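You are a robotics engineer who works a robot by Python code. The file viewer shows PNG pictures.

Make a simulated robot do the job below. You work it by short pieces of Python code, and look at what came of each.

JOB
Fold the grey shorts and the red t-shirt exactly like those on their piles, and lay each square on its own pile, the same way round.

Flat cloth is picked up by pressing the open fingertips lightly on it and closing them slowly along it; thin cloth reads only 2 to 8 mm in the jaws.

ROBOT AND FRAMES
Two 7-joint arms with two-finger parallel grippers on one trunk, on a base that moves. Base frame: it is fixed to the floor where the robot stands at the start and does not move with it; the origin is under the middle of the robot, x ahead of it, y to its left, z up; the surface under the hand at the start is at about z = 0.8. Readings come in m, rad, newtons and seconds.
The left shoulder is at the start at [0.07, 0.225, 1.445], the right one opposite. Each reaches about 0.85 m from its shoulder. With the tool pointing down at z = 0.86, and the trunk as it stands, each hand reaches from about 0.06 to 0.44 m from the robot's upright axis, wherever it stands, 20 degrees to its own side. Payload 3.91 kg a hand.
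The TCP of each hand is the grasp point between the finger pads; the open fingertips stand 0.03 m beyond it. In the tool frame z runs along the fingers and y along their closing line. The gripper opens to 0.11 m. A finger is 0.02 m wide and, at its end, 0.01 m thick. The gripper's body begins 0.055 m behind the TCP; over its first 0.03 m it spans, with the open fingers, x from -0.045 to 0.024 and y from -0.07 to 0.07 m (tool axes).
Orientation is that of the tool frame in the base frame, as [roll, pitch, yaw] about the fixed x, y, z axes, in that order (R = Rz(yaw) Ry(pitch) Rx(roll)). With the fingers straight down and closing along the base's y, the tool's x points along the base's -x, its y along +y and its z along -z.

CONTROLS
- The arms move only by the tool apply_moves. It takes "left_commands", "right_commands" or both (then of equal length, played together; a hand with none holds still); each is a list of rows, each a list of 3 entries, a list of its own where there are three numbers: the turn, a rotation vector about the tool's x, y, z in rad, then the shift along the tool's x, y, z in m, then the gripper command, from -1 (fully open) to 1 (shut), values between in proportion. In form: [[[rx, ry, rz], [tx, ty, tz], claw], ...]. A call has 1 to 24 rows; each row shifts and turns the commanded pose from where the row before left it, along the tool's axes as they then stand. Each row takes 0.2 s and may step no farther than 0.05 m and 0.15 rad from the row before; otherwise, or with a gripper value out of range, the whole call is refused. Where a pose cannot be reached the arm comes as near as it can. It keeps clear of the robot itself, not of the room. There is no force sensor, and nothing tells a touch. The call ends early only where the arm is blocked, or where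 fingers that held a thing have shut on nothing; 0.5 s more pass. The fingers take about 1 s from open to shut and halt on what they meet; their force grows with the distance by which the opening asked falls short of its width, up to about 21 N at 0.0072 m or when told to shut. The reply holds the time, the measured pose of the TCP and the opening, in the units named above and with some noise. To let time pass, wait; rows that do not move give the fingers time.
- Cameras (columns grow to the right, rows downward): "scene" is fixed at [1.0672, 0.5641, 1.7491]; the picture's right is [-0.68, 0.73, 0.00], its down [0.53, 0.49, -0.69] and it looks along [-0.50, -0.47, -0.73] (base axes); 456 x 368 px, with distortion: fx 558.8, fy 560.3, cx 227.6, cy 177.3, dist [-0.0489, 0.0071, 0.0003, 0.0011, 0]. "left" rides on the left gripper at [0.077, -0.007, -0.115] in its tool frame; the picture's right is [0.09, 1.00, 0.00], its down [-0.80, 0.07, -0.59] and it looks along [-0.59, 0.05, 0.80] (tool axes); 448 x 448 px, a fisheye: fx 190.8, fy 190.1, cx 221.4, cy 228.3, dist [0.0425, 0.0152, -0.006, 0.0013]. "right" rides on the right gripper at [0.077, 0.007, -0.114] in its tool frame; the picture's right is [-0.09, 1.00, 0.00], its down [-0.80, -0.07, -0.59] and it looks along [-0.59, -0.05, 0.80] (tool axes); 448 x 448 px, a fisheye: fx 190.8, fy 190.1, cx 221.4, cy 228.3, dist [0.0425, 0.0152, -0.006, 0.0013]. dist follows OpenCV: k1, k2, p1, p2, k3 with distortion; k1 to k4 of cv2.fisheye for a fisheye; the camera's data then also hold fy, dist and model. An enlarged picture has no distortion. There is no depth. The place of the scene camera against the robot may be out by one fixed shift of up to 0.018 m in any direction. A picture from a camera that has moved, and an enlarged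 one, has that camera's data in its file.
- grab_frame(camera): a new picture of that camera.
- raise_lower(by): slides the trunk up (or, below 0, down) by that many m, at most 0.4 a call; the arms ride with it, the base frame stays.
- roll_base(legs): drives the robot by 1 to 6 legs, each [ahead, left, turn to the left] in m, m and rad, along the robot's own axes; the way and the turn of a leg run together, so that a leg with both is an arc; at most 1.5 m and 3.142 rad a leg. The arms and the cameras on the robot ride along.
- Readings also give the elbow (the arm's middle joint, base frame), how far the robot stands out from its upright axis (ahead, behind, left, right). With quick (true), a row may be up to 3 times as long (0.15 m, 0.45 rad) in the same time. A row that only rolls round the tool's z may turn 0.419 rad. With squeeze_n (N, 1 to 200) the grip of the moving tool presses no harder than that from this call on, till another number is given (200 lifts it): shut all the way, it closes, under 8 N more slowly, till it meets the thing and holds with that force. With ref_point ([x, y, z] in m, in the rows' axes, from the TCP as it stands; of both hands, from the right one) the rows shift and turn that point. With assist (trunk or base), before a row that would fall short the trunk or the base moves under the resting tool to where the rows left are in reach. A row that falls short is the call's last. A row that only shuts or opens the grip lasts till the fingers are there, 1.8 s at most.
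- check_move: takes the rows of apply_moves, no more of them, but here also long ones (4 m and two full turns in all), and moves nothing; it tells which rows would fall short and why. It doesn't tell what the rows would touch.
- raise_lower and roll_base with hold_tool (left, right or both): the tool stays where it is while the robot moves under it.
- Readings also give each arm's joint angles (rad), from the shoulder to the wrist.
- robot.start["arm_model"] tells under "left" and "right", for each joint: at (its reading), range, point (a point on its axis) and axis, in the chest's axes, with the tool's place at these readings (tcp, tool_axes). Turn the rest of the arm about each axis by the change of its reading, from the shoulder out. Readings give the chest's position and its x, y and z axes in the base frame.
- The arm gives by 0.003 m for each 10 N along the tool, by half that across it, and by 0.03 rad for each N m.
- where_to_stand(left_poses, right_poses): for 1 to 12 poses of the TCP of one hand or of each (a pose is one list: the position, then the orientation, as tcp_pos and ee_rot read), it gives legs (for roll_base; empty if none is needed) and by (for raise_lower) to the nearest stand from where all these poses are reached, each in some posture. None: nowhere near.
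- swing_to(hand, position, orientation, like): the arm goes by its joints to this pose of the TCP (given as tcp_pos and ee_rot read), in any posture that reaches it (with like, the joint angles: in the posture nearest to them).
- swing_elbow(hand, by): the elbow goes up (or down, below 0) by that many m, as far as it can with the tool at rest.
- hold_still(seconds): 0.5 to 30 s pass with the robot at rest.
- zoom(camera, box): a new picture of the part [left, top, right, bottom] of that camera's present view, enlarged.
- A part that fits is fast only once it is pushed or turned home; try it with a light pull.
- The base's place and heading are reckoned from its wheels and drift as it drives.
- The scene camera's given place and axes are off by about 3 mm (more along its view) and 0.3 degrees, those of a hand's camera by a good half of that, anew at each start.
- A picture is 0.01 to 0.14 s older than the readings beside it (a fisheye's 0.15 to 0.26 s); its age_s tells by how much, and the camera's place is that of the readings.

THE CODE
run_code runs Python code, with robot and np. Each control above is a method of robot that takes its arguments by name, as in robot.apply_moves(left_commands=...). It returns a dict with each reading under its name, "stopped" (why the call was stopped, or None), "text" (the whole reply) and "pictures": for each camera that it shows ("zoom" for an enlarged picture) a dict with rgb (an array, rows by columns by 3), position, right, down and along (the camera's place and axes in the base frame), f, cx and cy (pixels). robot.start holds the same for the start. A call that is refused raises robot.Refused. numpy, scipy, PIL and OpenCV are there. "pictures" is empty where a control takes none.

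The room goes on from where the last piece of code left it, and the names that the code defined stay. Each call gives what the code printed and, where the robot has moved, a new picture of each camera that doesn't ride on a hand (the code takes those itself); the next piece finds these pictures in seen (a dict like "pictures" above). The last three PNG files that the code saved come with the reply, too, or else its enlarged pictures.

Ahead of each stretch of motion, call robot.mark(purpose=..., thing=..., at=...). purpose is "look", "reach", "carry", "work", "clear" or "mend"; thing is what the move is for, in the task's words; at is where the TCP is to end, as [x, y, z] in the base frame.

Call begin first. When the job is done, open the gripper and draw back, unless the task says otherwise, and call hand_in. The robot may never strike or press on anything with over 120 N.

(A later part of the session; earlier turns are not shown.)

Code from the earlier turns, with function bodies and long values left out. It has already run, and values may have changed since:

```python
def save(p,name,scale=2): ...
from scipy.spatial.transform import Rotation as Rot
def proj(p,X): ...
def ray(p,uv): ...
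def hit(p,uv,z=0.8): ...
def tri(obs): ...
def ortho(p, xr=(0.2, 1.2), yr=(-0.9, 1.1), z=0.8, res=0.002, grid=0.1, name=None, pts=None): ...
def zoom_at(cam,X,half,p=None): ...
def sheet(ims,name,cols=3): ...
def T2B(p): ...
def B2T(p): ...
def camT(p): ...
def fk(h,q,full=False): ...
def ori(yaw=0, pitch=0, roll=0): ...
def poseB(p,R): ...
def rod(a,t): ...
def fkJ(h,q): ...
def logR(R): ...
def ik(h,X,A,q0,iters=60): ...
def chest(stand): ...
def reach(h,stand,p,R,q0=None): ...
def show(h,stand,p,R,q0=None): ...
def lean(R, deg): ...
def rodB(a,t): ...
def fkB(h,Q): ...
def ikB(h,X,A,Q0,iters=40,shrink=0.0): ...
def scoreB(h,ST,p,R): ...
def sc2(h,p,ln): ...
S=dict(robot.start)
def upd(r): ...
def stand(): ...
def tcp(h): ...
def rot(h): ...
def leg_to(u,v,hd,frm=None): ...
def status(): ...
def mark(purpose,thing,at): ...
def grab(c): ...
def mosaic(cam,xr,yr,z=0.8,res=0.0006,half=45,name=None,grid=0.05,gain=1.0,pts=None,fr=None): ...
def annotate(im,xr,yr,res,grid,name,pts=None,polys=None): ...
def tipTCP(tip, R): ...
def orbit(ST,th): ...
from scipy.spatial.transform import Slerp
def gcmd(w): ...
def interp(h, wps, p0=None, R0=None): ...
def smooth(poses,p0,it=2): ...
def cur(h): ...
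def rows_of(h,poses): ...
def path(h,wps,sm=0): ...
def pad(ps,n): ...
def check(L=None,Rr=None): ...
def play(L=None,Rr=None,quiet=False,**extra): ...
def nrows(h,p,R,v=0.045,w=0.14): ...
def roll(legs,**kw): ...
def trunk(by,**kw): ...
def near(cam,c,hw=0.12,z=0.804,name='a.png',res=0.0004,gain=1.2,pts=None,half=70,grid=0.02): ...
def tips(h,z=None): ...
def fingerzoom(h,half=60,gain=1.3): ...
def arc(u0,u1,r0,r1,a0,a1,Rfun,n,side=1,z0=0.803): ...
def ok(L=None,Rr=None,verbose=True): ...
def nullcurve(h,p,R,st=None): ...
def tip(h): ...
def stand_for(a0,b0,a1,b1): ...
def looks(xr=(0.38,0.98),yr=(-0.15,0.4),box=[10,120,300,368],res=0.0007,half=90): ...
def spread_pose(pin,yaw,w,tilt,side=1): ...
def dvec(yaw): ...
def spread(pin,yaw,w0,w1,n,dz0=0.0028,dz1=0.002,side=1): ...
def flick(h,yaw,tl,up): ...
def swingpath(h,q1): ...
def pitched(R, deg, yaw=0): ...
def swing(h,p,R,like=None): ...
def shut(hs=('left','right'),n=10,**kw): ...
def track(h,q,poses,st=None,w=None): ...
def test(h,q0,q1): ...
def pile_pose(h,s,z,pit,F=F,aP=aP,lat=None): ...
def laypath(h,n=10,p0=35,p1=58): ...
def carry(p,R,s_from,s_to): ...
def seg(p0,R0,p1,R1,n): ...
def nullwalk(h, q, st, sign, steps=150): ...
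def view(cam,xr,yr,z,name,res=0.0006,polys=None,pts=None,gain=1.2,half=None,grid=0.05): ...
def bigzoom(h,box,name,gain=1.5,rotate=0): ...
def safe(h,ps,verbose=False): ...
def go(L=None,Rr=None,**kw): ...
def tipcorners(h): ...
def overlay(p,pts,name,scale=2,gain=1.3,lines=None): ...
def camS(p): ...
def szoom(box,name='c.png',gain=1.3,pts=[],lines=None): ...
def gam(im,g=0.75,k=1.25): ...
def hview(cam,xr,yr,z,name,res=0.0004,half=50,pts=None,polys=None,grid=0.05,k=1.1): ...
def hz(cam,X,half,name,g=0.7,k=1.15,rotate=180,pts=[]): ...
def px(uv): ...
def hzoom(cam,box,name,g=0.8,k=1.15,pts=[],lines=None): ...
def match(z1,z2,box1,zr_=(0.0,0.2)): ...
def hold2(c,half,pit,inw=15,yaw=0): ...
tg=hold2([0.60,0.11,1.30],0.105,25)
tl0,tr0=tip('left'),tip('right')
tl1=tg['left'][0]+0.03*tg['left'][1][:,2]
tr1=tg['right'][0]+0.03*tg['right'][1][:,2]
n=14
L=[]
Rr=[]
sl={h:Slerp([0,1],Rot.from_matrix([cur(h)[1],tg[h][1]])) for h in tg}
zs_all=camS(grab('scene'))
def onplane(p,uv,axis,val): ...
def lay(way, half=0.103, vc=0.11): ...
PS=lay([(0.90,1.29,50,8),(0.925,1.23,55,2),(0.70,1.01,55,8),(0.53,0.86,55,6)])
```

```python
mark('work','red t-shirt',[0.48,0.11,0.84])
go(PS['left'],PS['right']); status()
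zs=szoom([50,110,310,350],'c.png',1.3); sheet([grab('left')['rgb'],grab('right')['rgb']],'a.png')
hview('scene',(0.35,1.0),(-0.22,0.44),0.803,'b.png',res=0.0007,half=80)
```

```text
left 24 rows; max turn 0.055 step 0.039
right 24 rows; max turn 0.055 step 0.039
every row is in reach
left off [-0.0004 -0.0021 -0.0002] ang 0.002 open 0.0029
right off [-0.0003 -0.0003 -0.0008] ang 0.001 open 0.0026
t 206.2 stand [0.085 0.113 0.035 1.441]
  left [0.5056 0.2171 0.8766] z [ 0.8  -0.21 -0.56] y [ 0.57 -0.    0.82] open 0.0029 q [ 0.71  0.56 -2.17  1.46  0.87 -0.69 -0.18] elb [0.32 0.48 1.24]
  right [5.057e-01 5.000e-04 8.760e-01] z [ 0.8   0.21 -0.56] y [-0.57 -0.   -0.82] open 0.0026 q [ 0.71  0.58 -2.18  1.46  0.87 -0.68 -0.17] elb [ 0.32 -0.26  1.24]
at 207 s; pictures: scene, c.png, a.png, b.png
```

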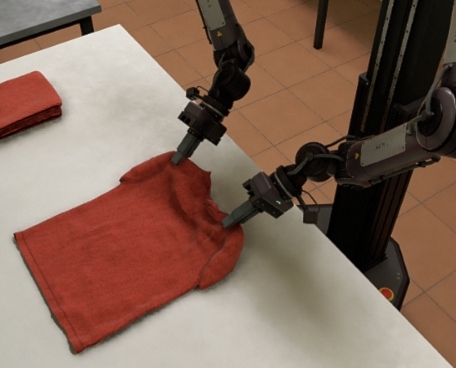

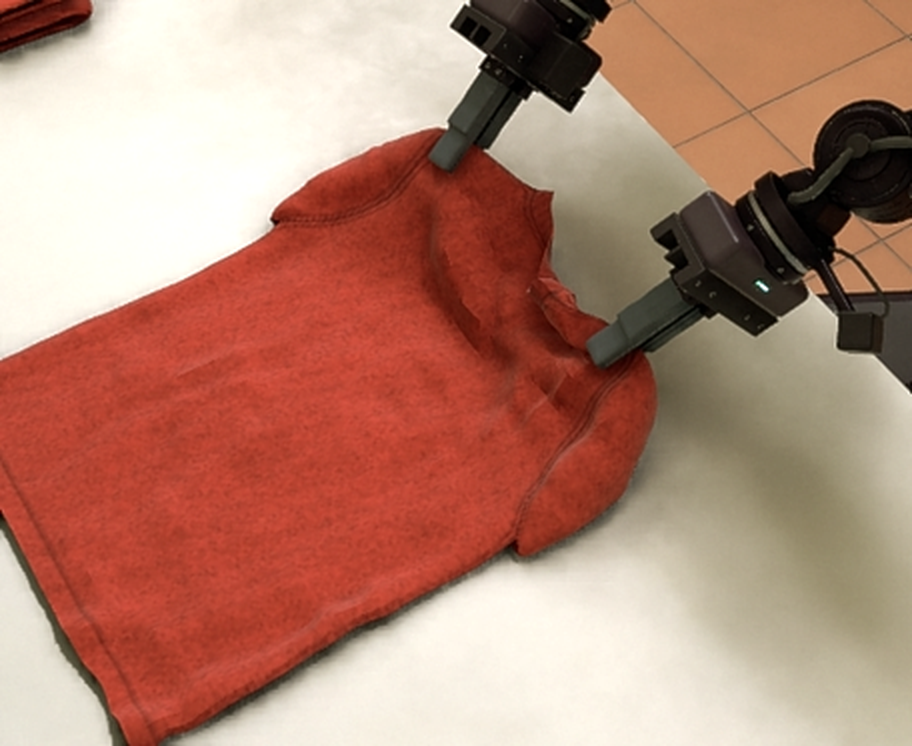

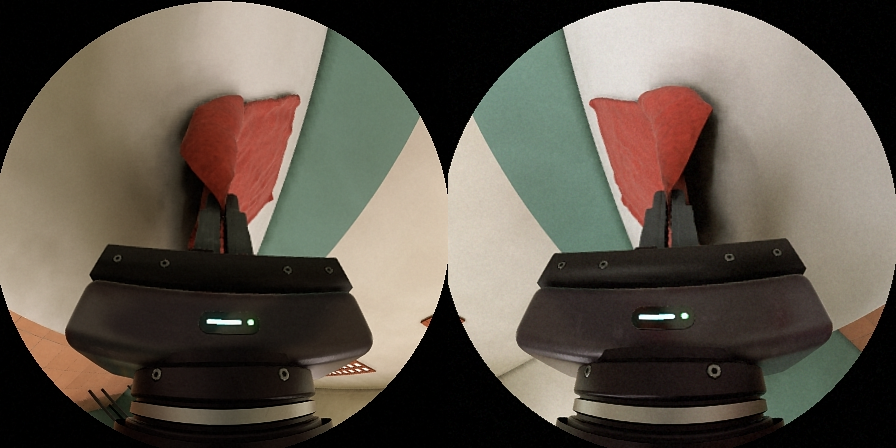

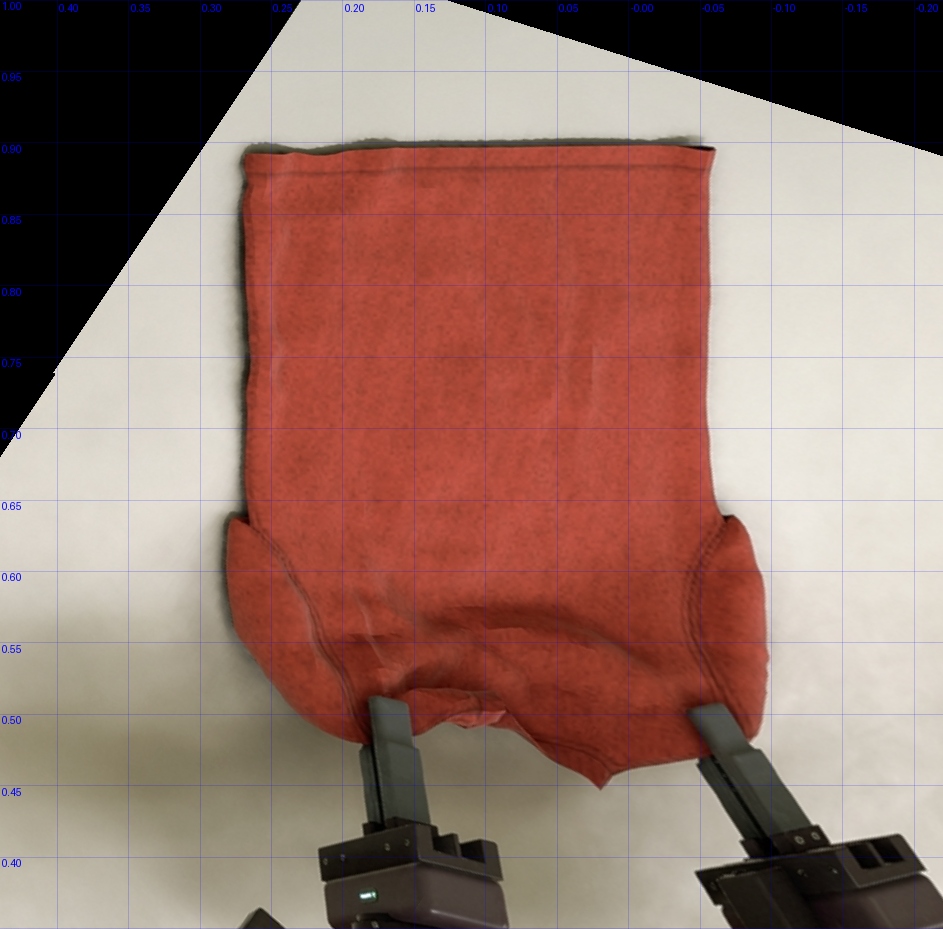

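```python
zl=bigzoom('left',[160,75,290,205],'a.png',1.6,90); zr=bigzoom('right',[155,70,285,200],'b.png',1.4,-90)
zs=szoom([165,190,260,300],'c.png',1.6)
```

```text
at 207 s; pictures: a.png, b.png, c.png
```

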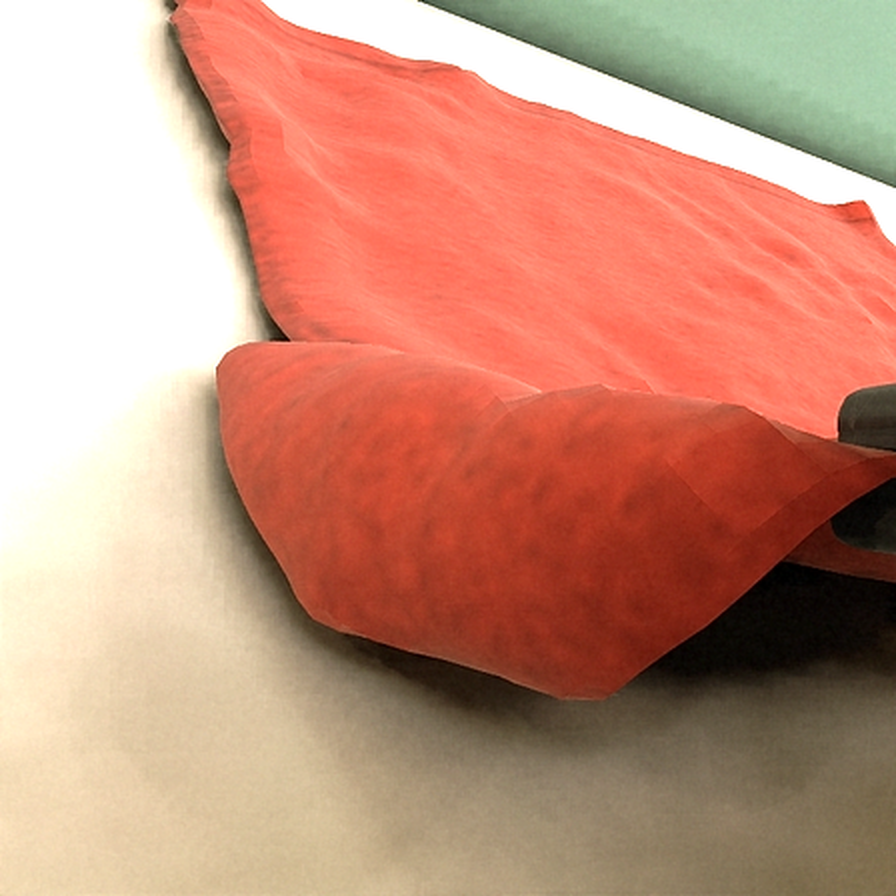

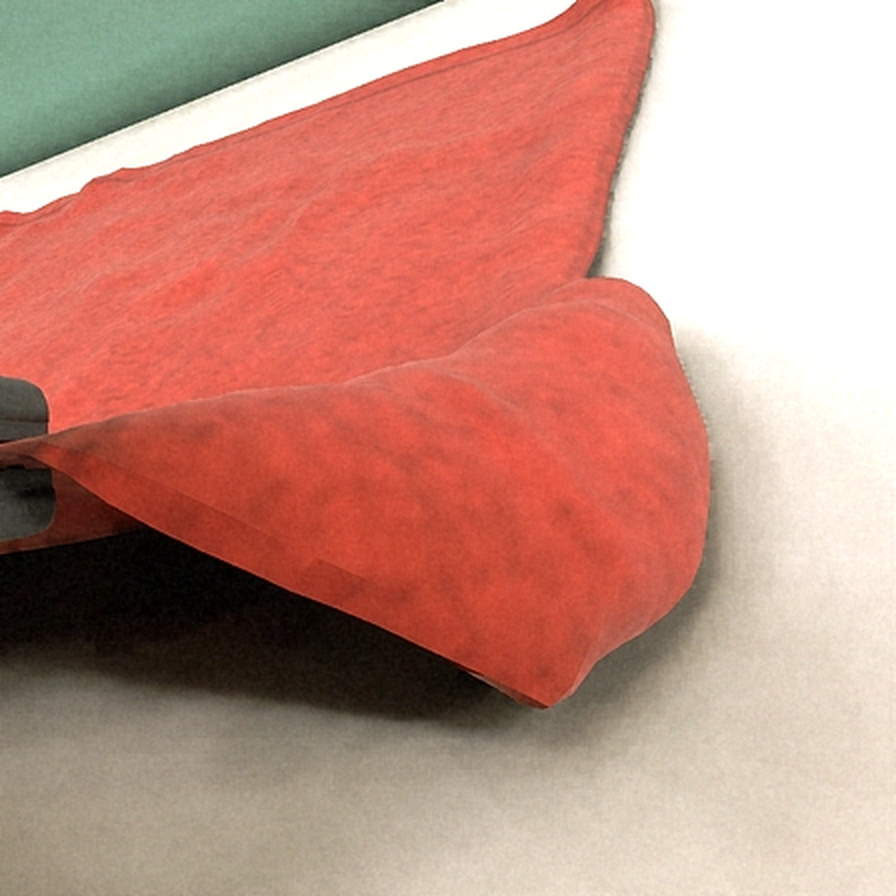

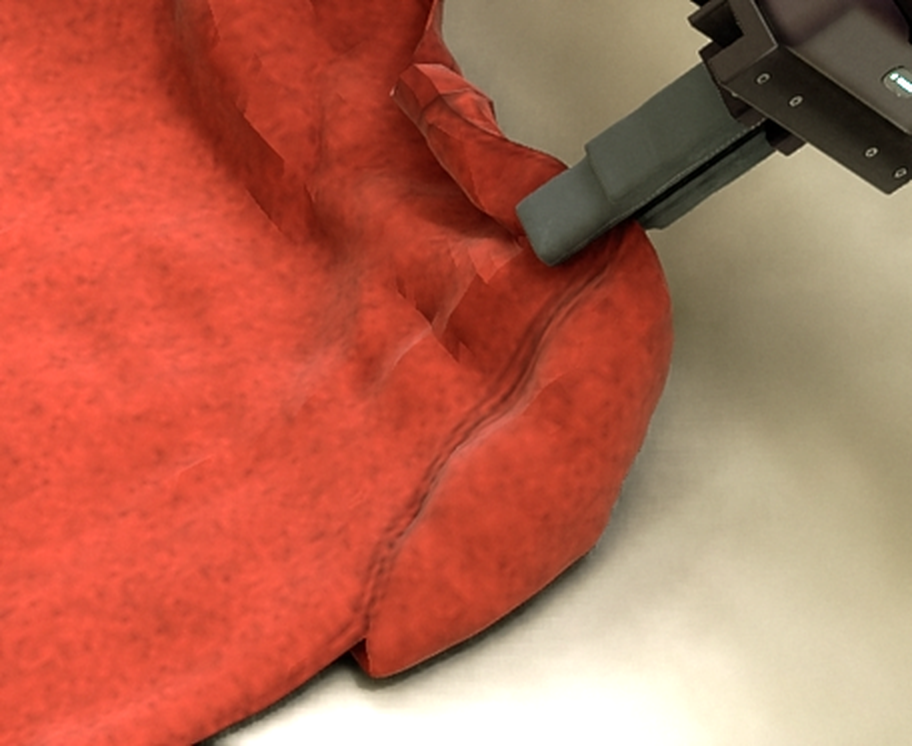

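```python
def hold3(u,z,half,pt,rl,inw=12,vc=0.11):
    t=hold2([u,vc,z],half,pt,inw); out={}
    for h,s in (('left',1),('right',-1)):
        R=t[h][1]@Rot.from_euler('z',s*rl,degrees=True).as_matrix(); out[h]=(t[h][0],R)
    return out
def lay3(way,sm=1):
    return {h:path(h,[(*hold3(*w[:-1])[h],None,w[-1]) for w in way],sm=sm) for h in ('left','right')}
mark('mend','red t-shirt',[0.6,0.11,1.0])
PS=lay3([(0.61,0.985,0.105,50,40,7)])
for h in PS: safe(h,PS[h],True)
go(PS['left'],PS['right'])
def sl_views():
    save(grab('left'),'a.png'); save(grab('right'),'b.png'); return szoom([90,90,290,310],'c.png',1.4)
zs=sl_views()
```

```text
left elbow vmax 0.53 zmin 1.25 q [ 1.18  0.75 -2.14  1.81  0.24 -0.8  -0.49] err 0.000
right elbow vmax -0.27 zmin 1.25 q [ 1.19  0.76 -2.15  1.81  0.25 -0.79 -0.5 ] err 0.000
left 7 rows; max turn 0.098 step 0.022
right 7 rows; max turn 0.098 step 0.022
every row is in reach
left off [-0.0006 -0.0016  0.0002] ang 0.005 open 0.0029
right off [-0.0006 -0.0013 -0.0006] ang 0.007 open 0.0026
at 210 s; pictures: scene, a.png, b.png, c.png
```

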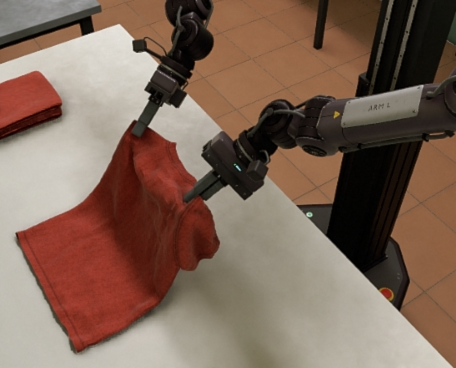

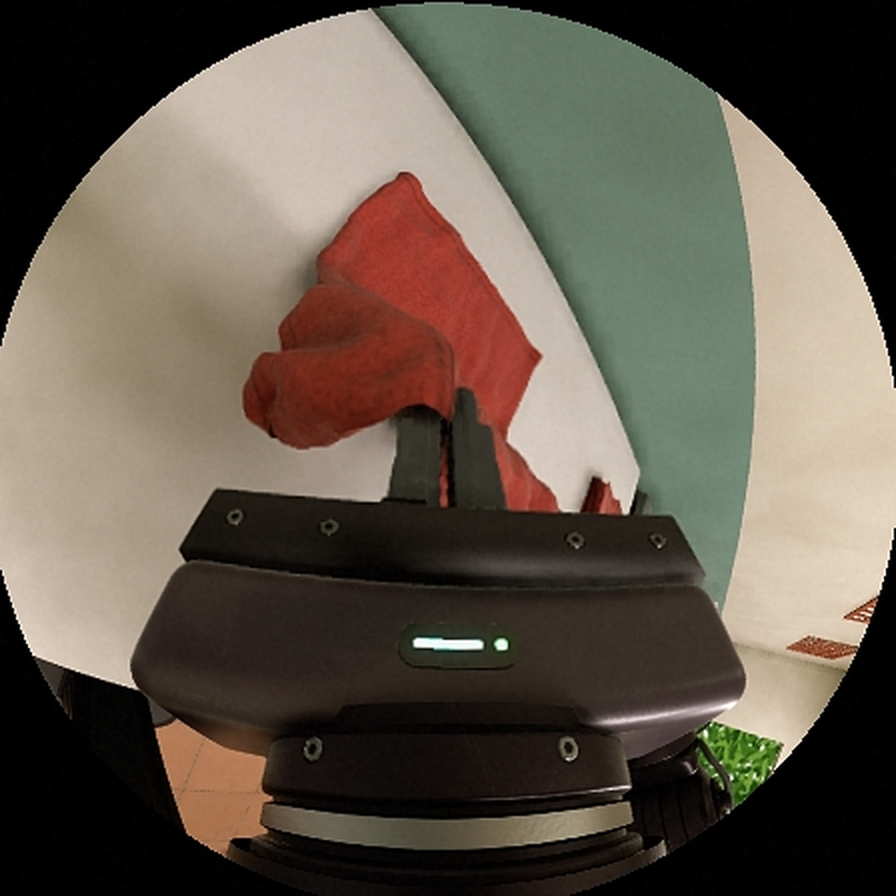

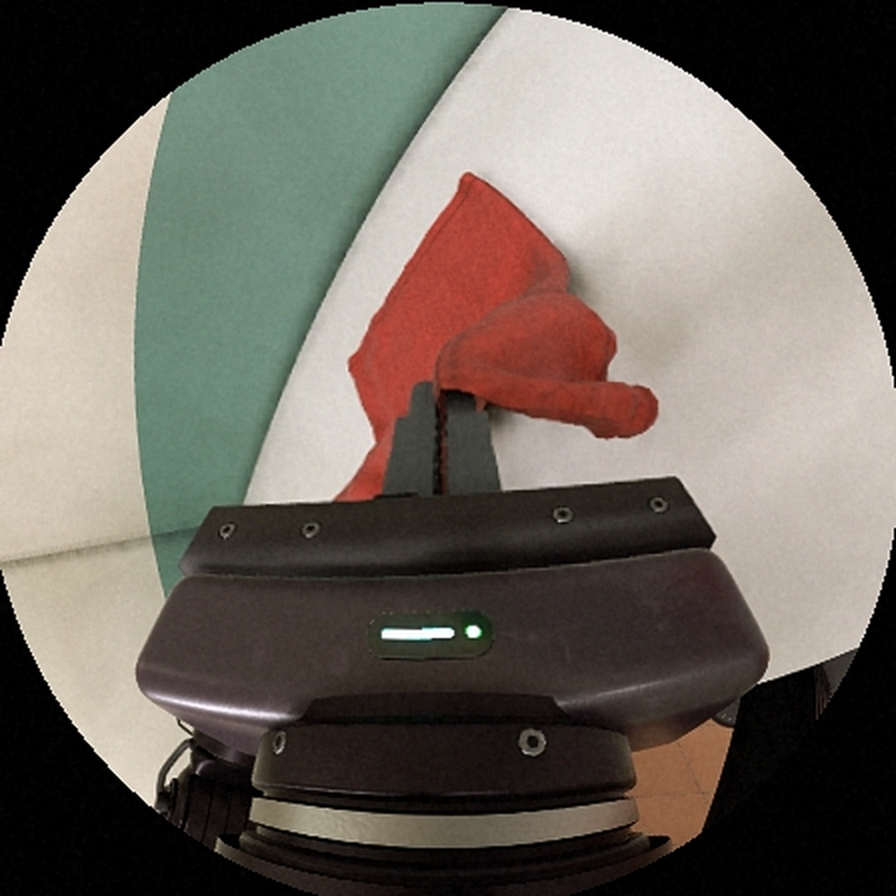

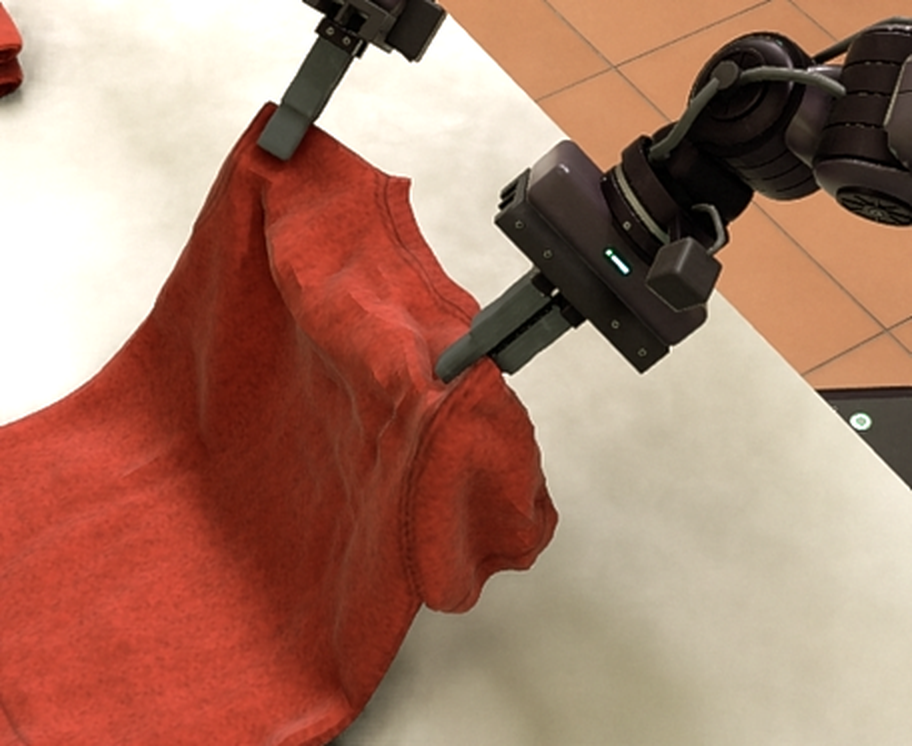

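```python
zl=hzoom('left',[110,120,250,260],'a.png',0.7,1.25); zs=szoom([170,200,240,285],'c.png',1.7); zr=hzoom('right',[200,120,340,260],'b.png',0.7,1.2)
```

```text
at 210 s; pictures: a.png, c.png, b.png
```

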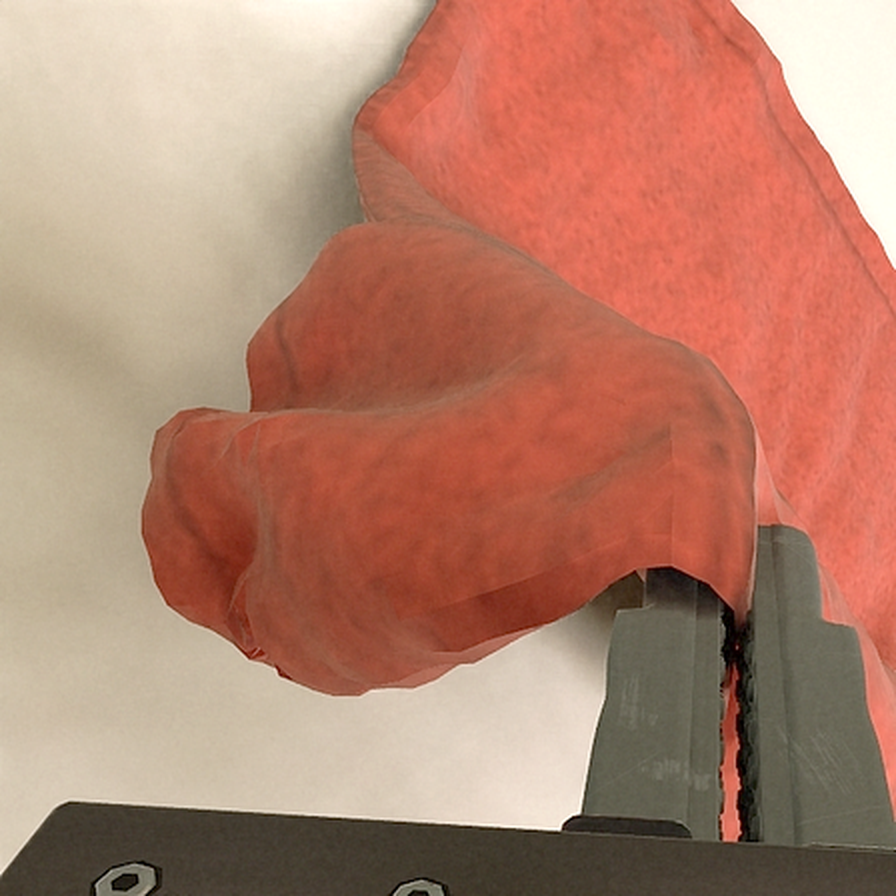

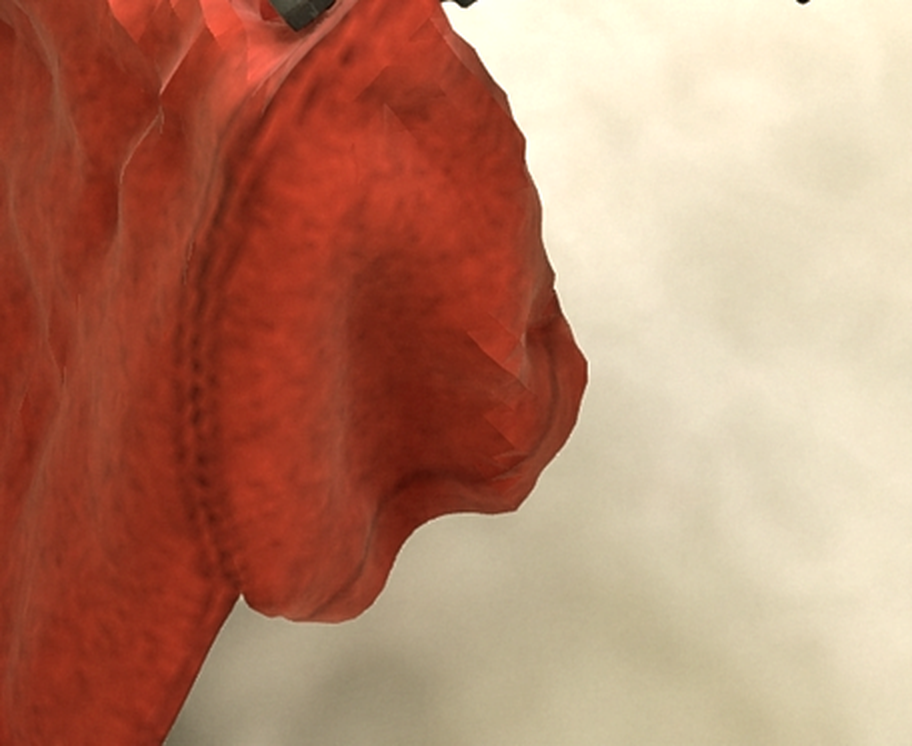

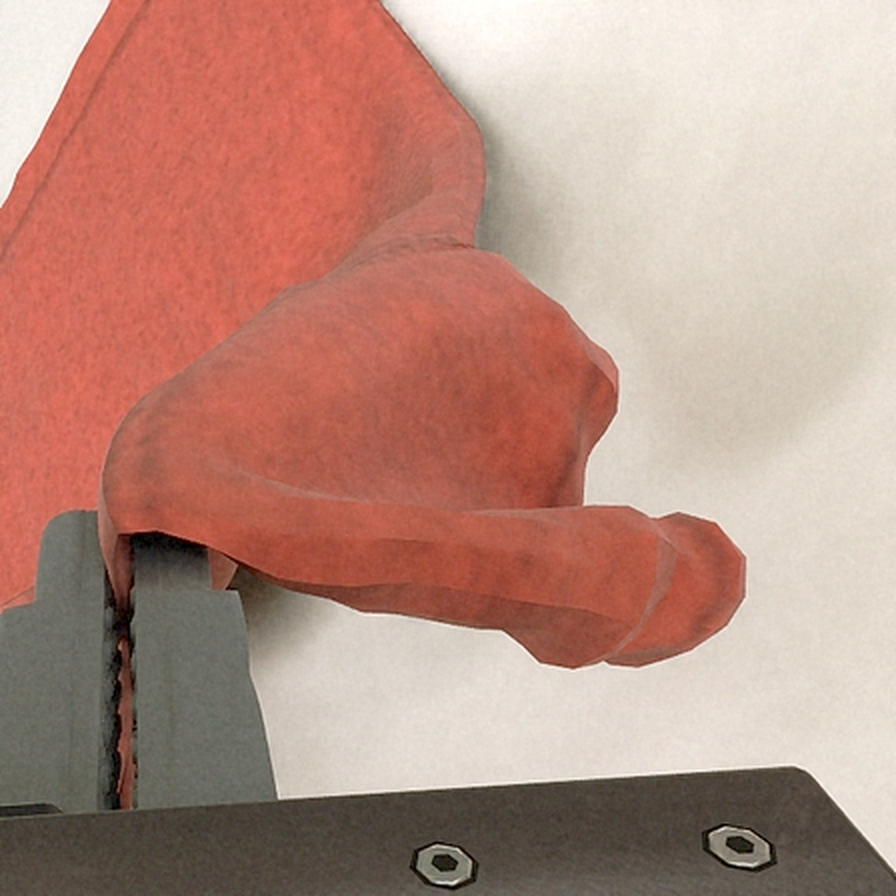

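```python
print(tri([(zs,px((517,511))),(zl,px((183,408)))]),tri([(zs,px((350,620))),(zl,px((250,350)))]))
PS=lay3([(0.555,0.915,0.105,50,35,12,0.11,4),(0.565,0.885,0.075,50,30,16,0.11,3),(0.57,0.855,0.055,50,20,20,0.11,3)],sm=0)
for h in PS: safe(h,PS[h],True)
go(PS['left'],PS['right']); zs=sl_views()
```

```text
(array([0.60462448, 0.27001435, 0.87514773]), array([0.0016, 0.0016])) (array([0.63761923, 0.25863868, 0.84377696]), array([0.002, 0.002]))
left elbow vmax 0.53 zmin 1.25 q [ 0.8   0.51 -2.09  1.36  0.52 -0.53 -0.29] err 0.000
right elbow vmax -0.25 zmin 1.25 q [ 0.79  0.53 -2.07  1.37  0.52 -0.52 -0.31] err 0.000
left 10 rows; max turn 0.063 step 0.022
right 10 rows; max turn 0.063 step 0.022
every row is in reach
left off [ 0.0007 -0.0018 -0.    ] ang 0.004 open 0.0029
right off [ 0.0003 -0.0011 -0.0003] ang 0.003 open 0.0026
at 213 s; pictures: scene, a.png, b.png, c.png
```

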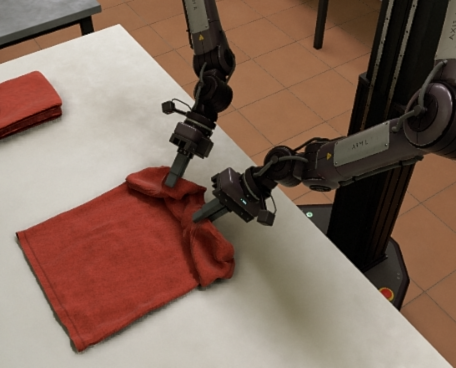

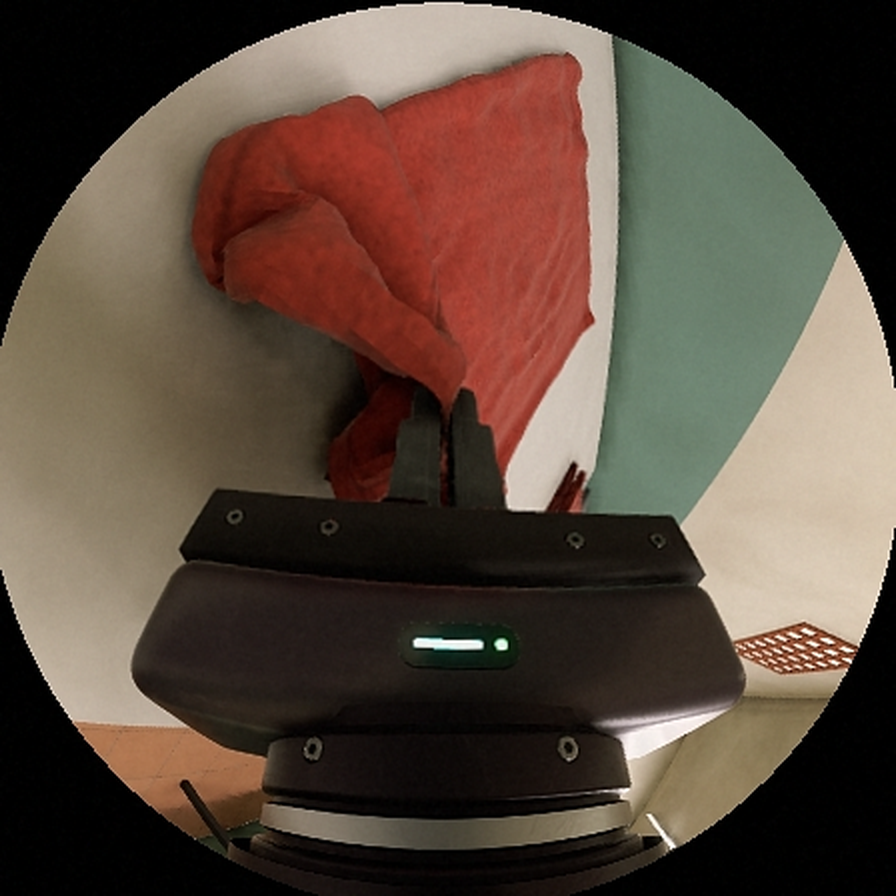

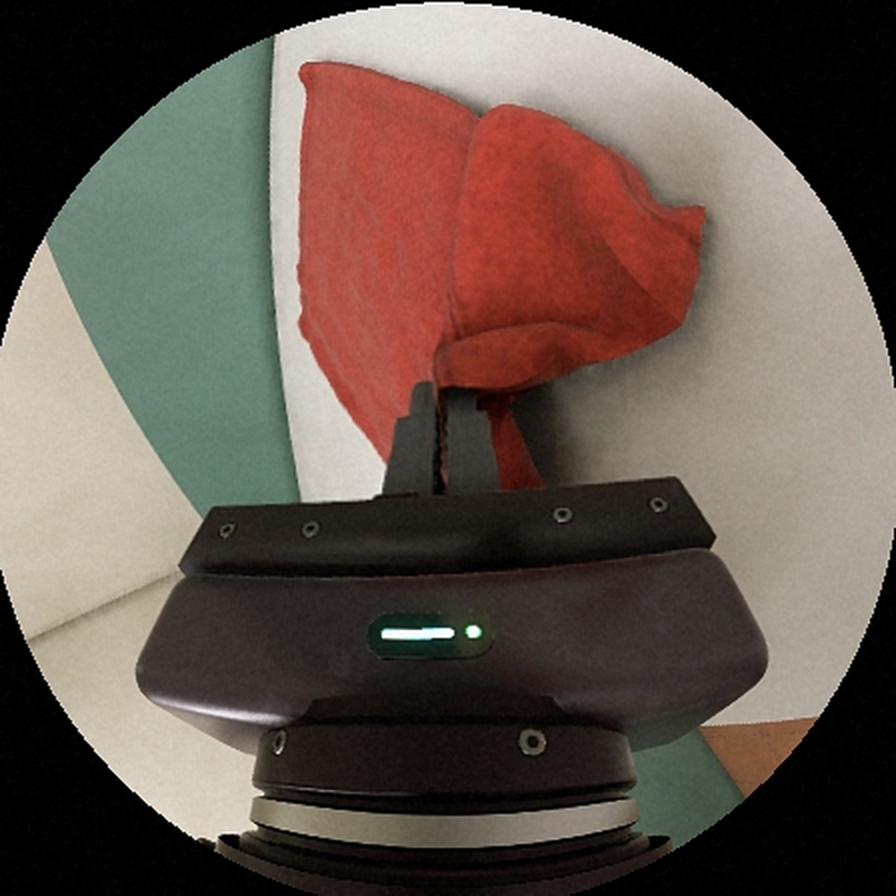

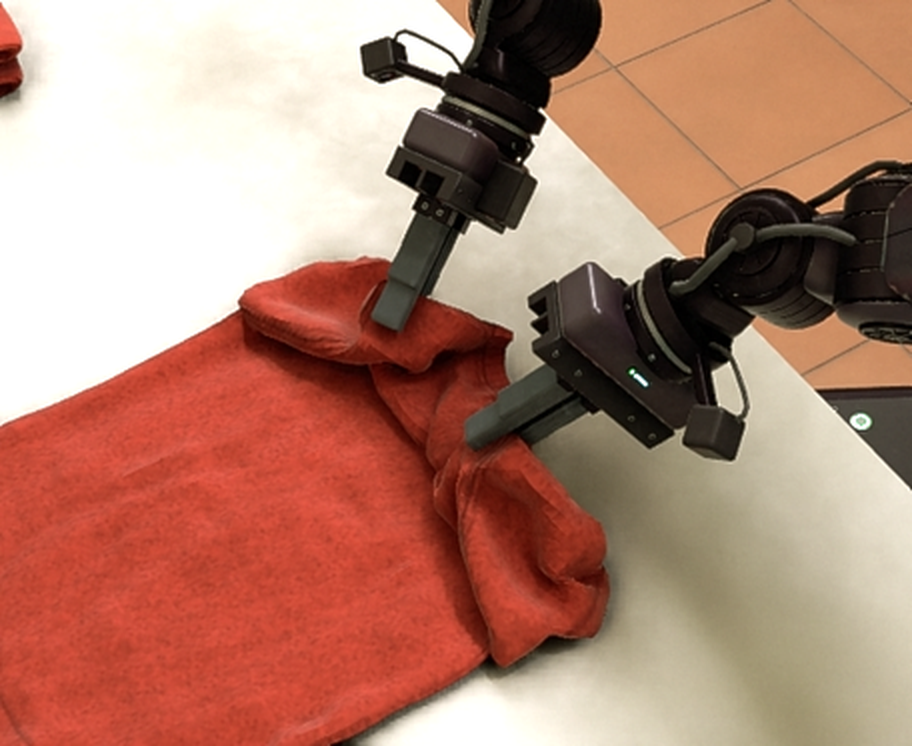

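```python
PS=lay3([(0.56,0.828,0.06,48,12,18,0.11,3),(0.525,0.822,0.09,48,5,14,0.11,4),(0.492,0.82,0.105,48,0,12,0.11,4)],sm=1)
go(PS['left'],PS['right']); zs=sl_views()
```

```text
left 11 rows; max turn 0.053 step 0.011
right 11 rows; max turn 0.053 step 0.011
every row is in reach
left off [ 0.0008 -0.0016  0.0003] ang 0.005 open 0.0029
right off [ 0.0005 -0.0003 -0.0008] ang 0.003 open 0.0026
at 216 s; pictures: scene, a.png, b.png, c.png
```

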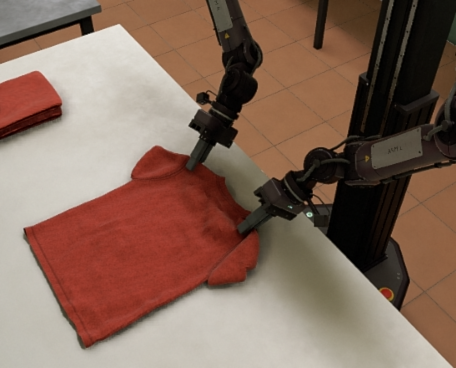

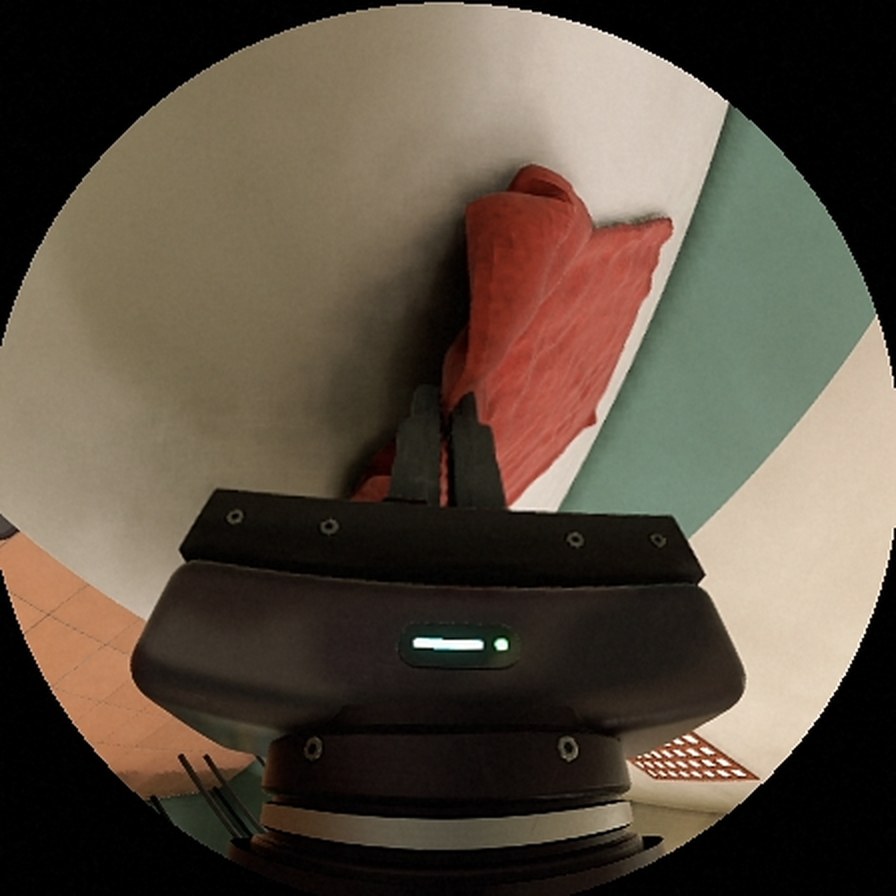

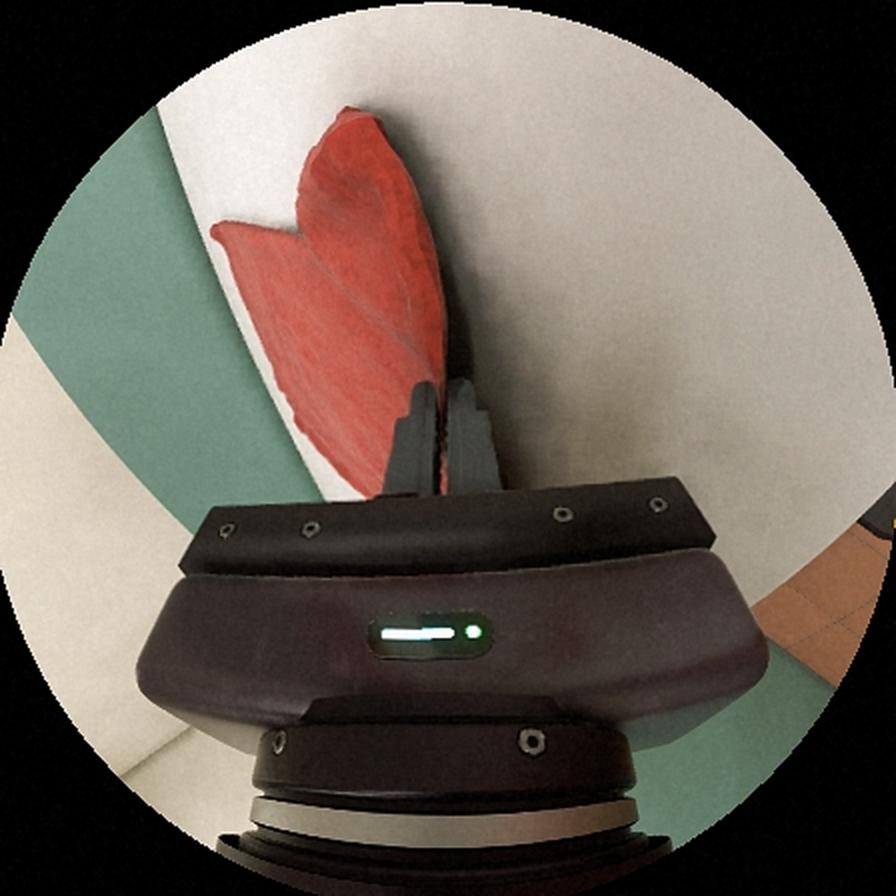

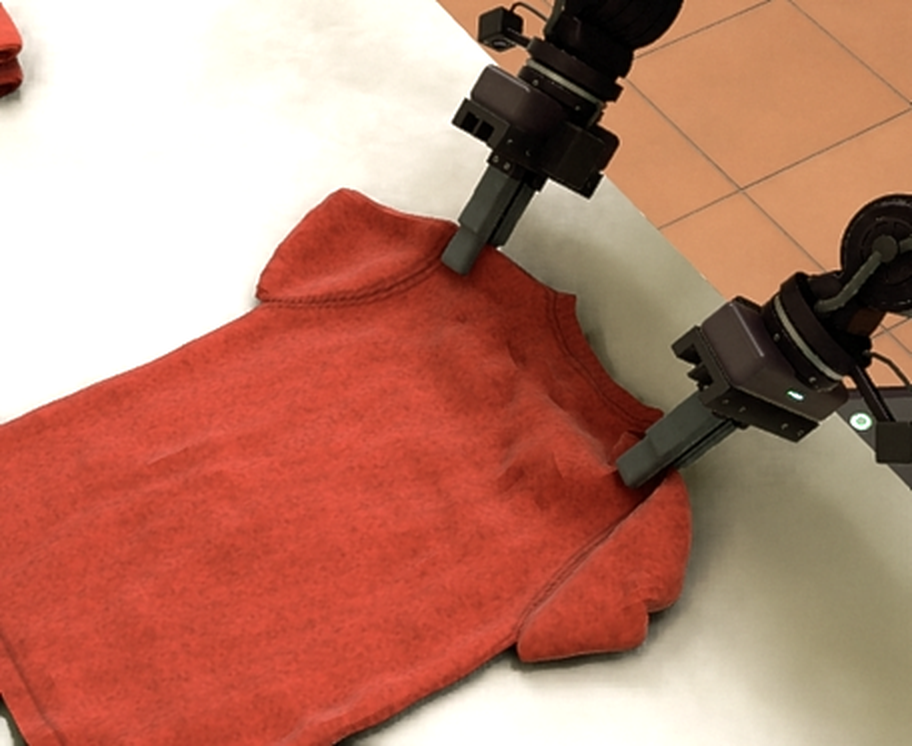

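```python
mark('clear','red t-shirt',[0.5,0.11,1.0])
PS={}
for h,s in (('left',1),('right',-1)):
    p,R=cur(h); up=R[:,1]*np.sign(R[2,1]); p1=p+up*0.007; R2=ori(-35*s,10)
    PS[h]=path(h,[(p+up*0.003,None,gcmd(0.025),2),(p1,None,None,1),(p1+[-0.04,0,0.03],None,None,3),([0.55,0.11+s*0.21,1.02],R2,gcmd(0.05),9)]); safe(h,PS[h],True)
go(PS['left'],PS['right']); status()
XR=(0.38,0.95); YR=(-0.2,0.42)
hview('scene',XR,YR,0.803,'c.png',res=0.0006,half=80); hview('left',XR,YR,0.803,'a.png',res=0.0006,half=80); hview('right',XR,YR,0.803,'b.png',res=0.0006,half=80)
```

```text
left elbow vmax 0.57 zmin 1.22 q [ 0.69  0.8  -0.91  1.66 -1.37 -0.57  1.51] err 0.000
right elbow vmax -0.27 zmin 1.22 q [ 0.71  0.82 -0.95  1.67 -1.35 -0.54  1.51] err 0.000
left 15 rows; max turn 0.140 step 0.023
right 15 rows; max turn 0.140 step 0.023
every row is in reach
left off [ 0.0004 -0.0016 -0.0005] ang 0.003 open 0.0499
right off [-0.0007 -0.0009 -0.0008] ang 0.004 open 0.0507
t 220.8 stand [0.085 0.113 0.035 1.442]
  left [0.5504 0.3184 1.0195] z [ 0.14 -0.1  -0.99] y [ 0.58  0.82 -0.  ] open 0.0499 q [ 0.72  0.83 -0.97  1.71 -1.34 -0.55  1.55] elb [0.3  0.55 1.29]
  right [ 0.5493 -0.1009  1.0192] z [ 0.14  0.1  -0.99] y [-0.57  0.82  0.  ] open 0.0507 q [ 0.73  0.86 -1.    1.72 -1.32 -0.52  1.54] elb [ 0.3  -0.33  1.3 ]
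at 221 s; pictures: scene, c.png, a.png, b.png
```

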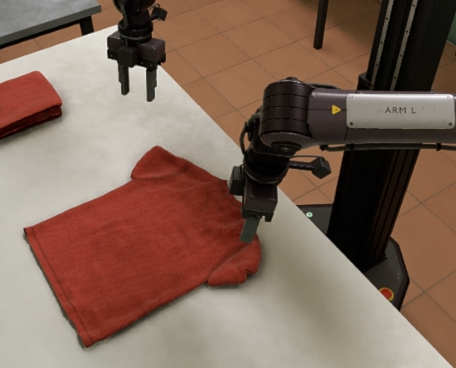

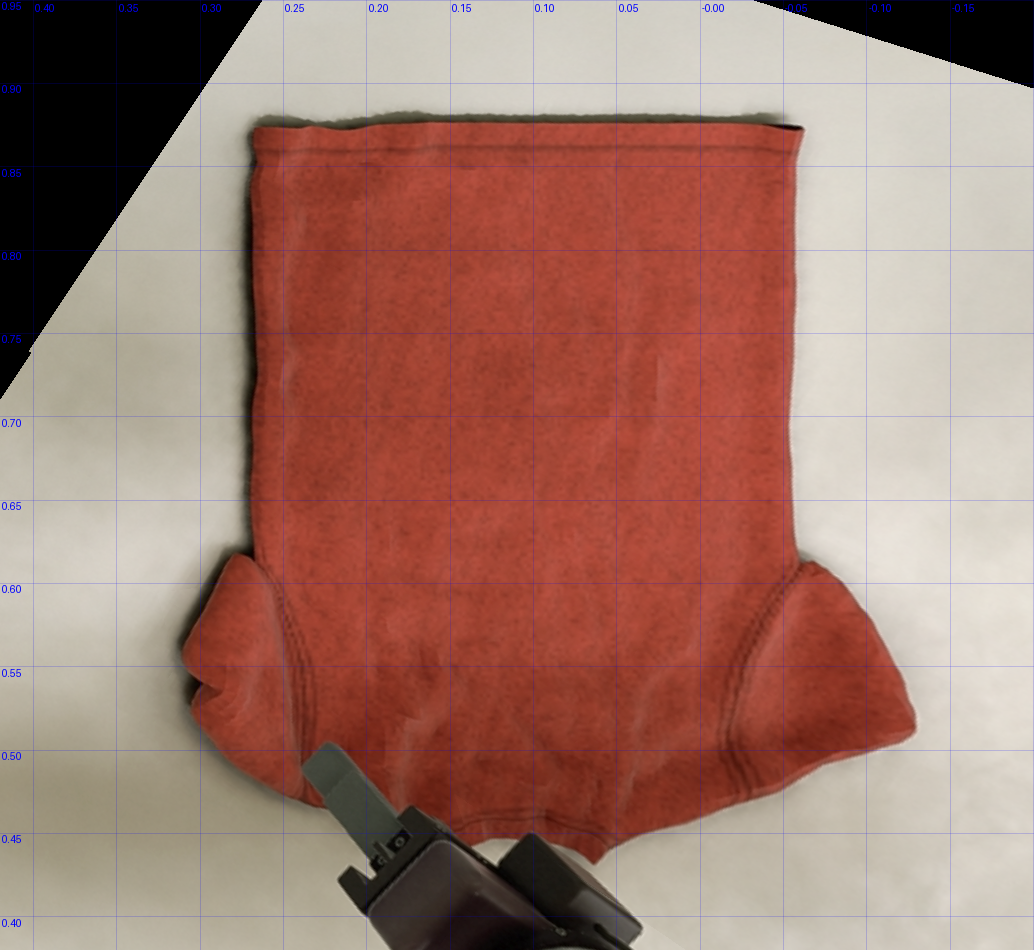

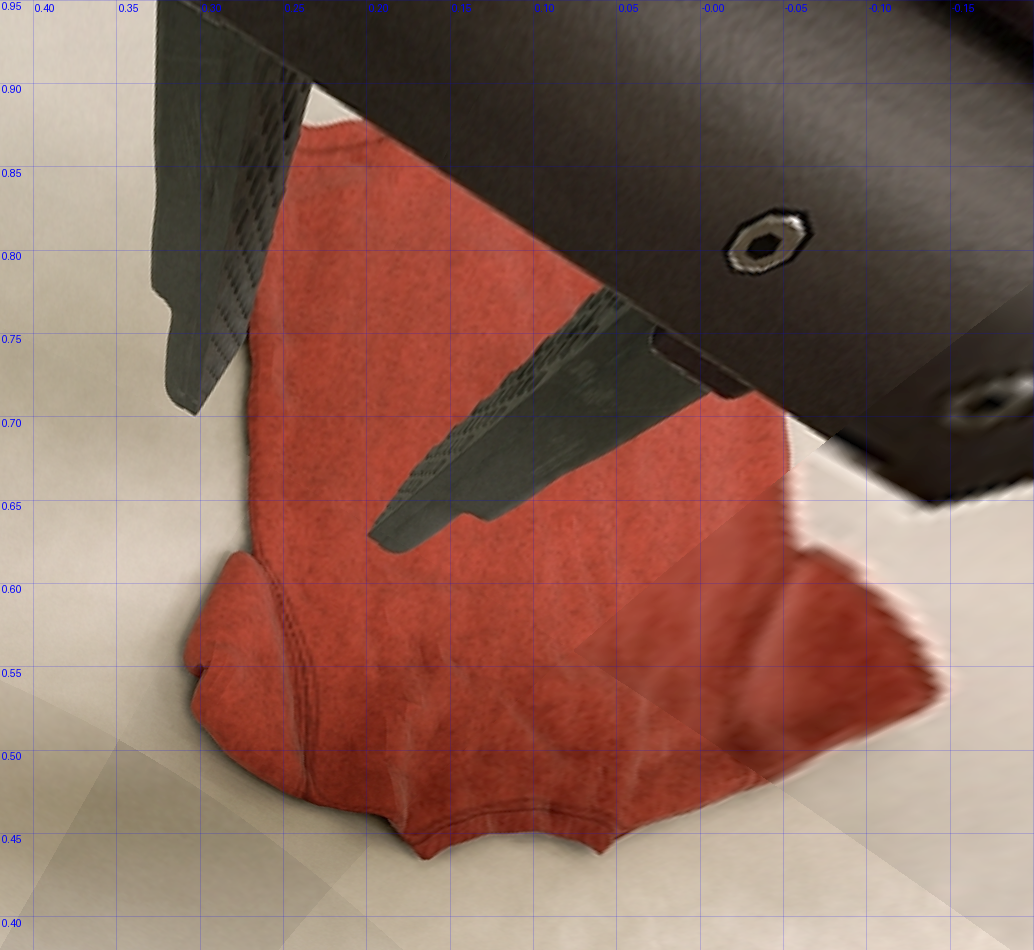

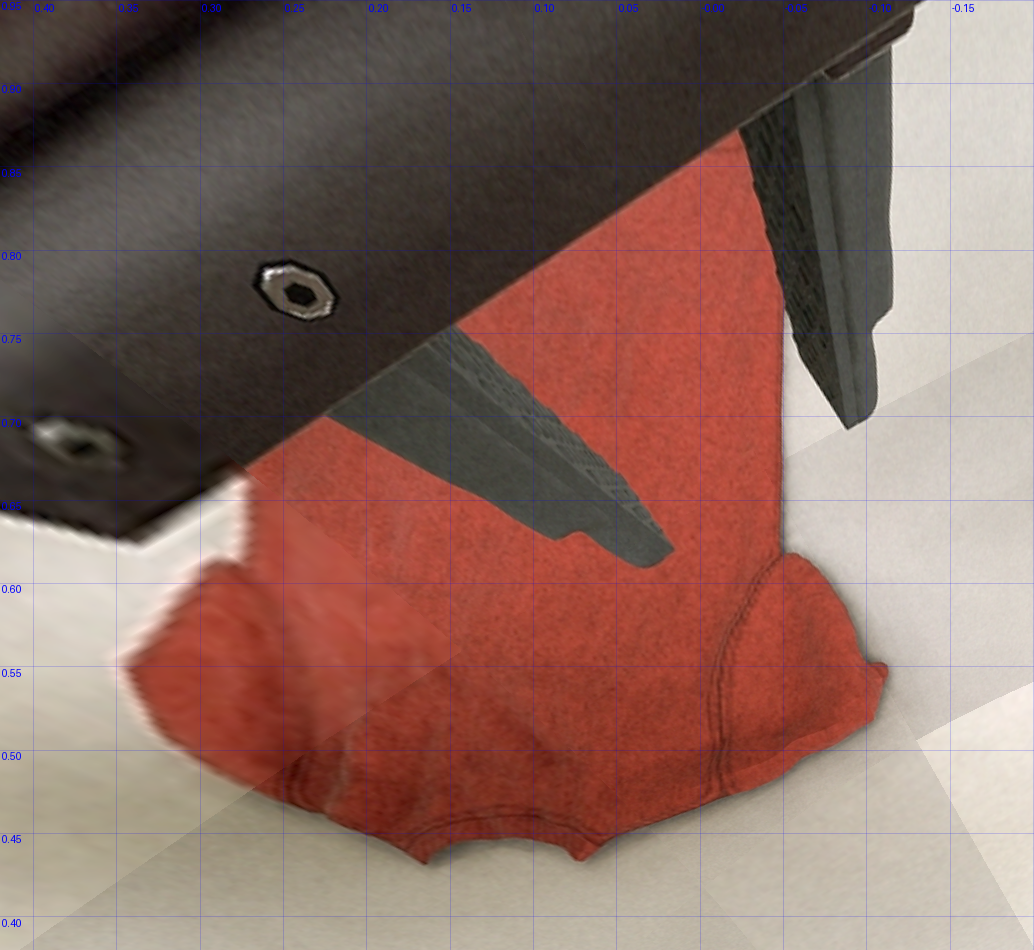

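```python
zl=hz('left',[0.55,0.29,0.81],45,'a.png',0.75,1.2,rotate=0); zr=hz('right',[0.55,-0.08,0.81],45,'b.png',0.75,1.15,rotate=0); zs=szoom([195,225,275,300],'c.png',1.9)
```

```text
at 221 s; pictures: a.png, b.png, c.png
```

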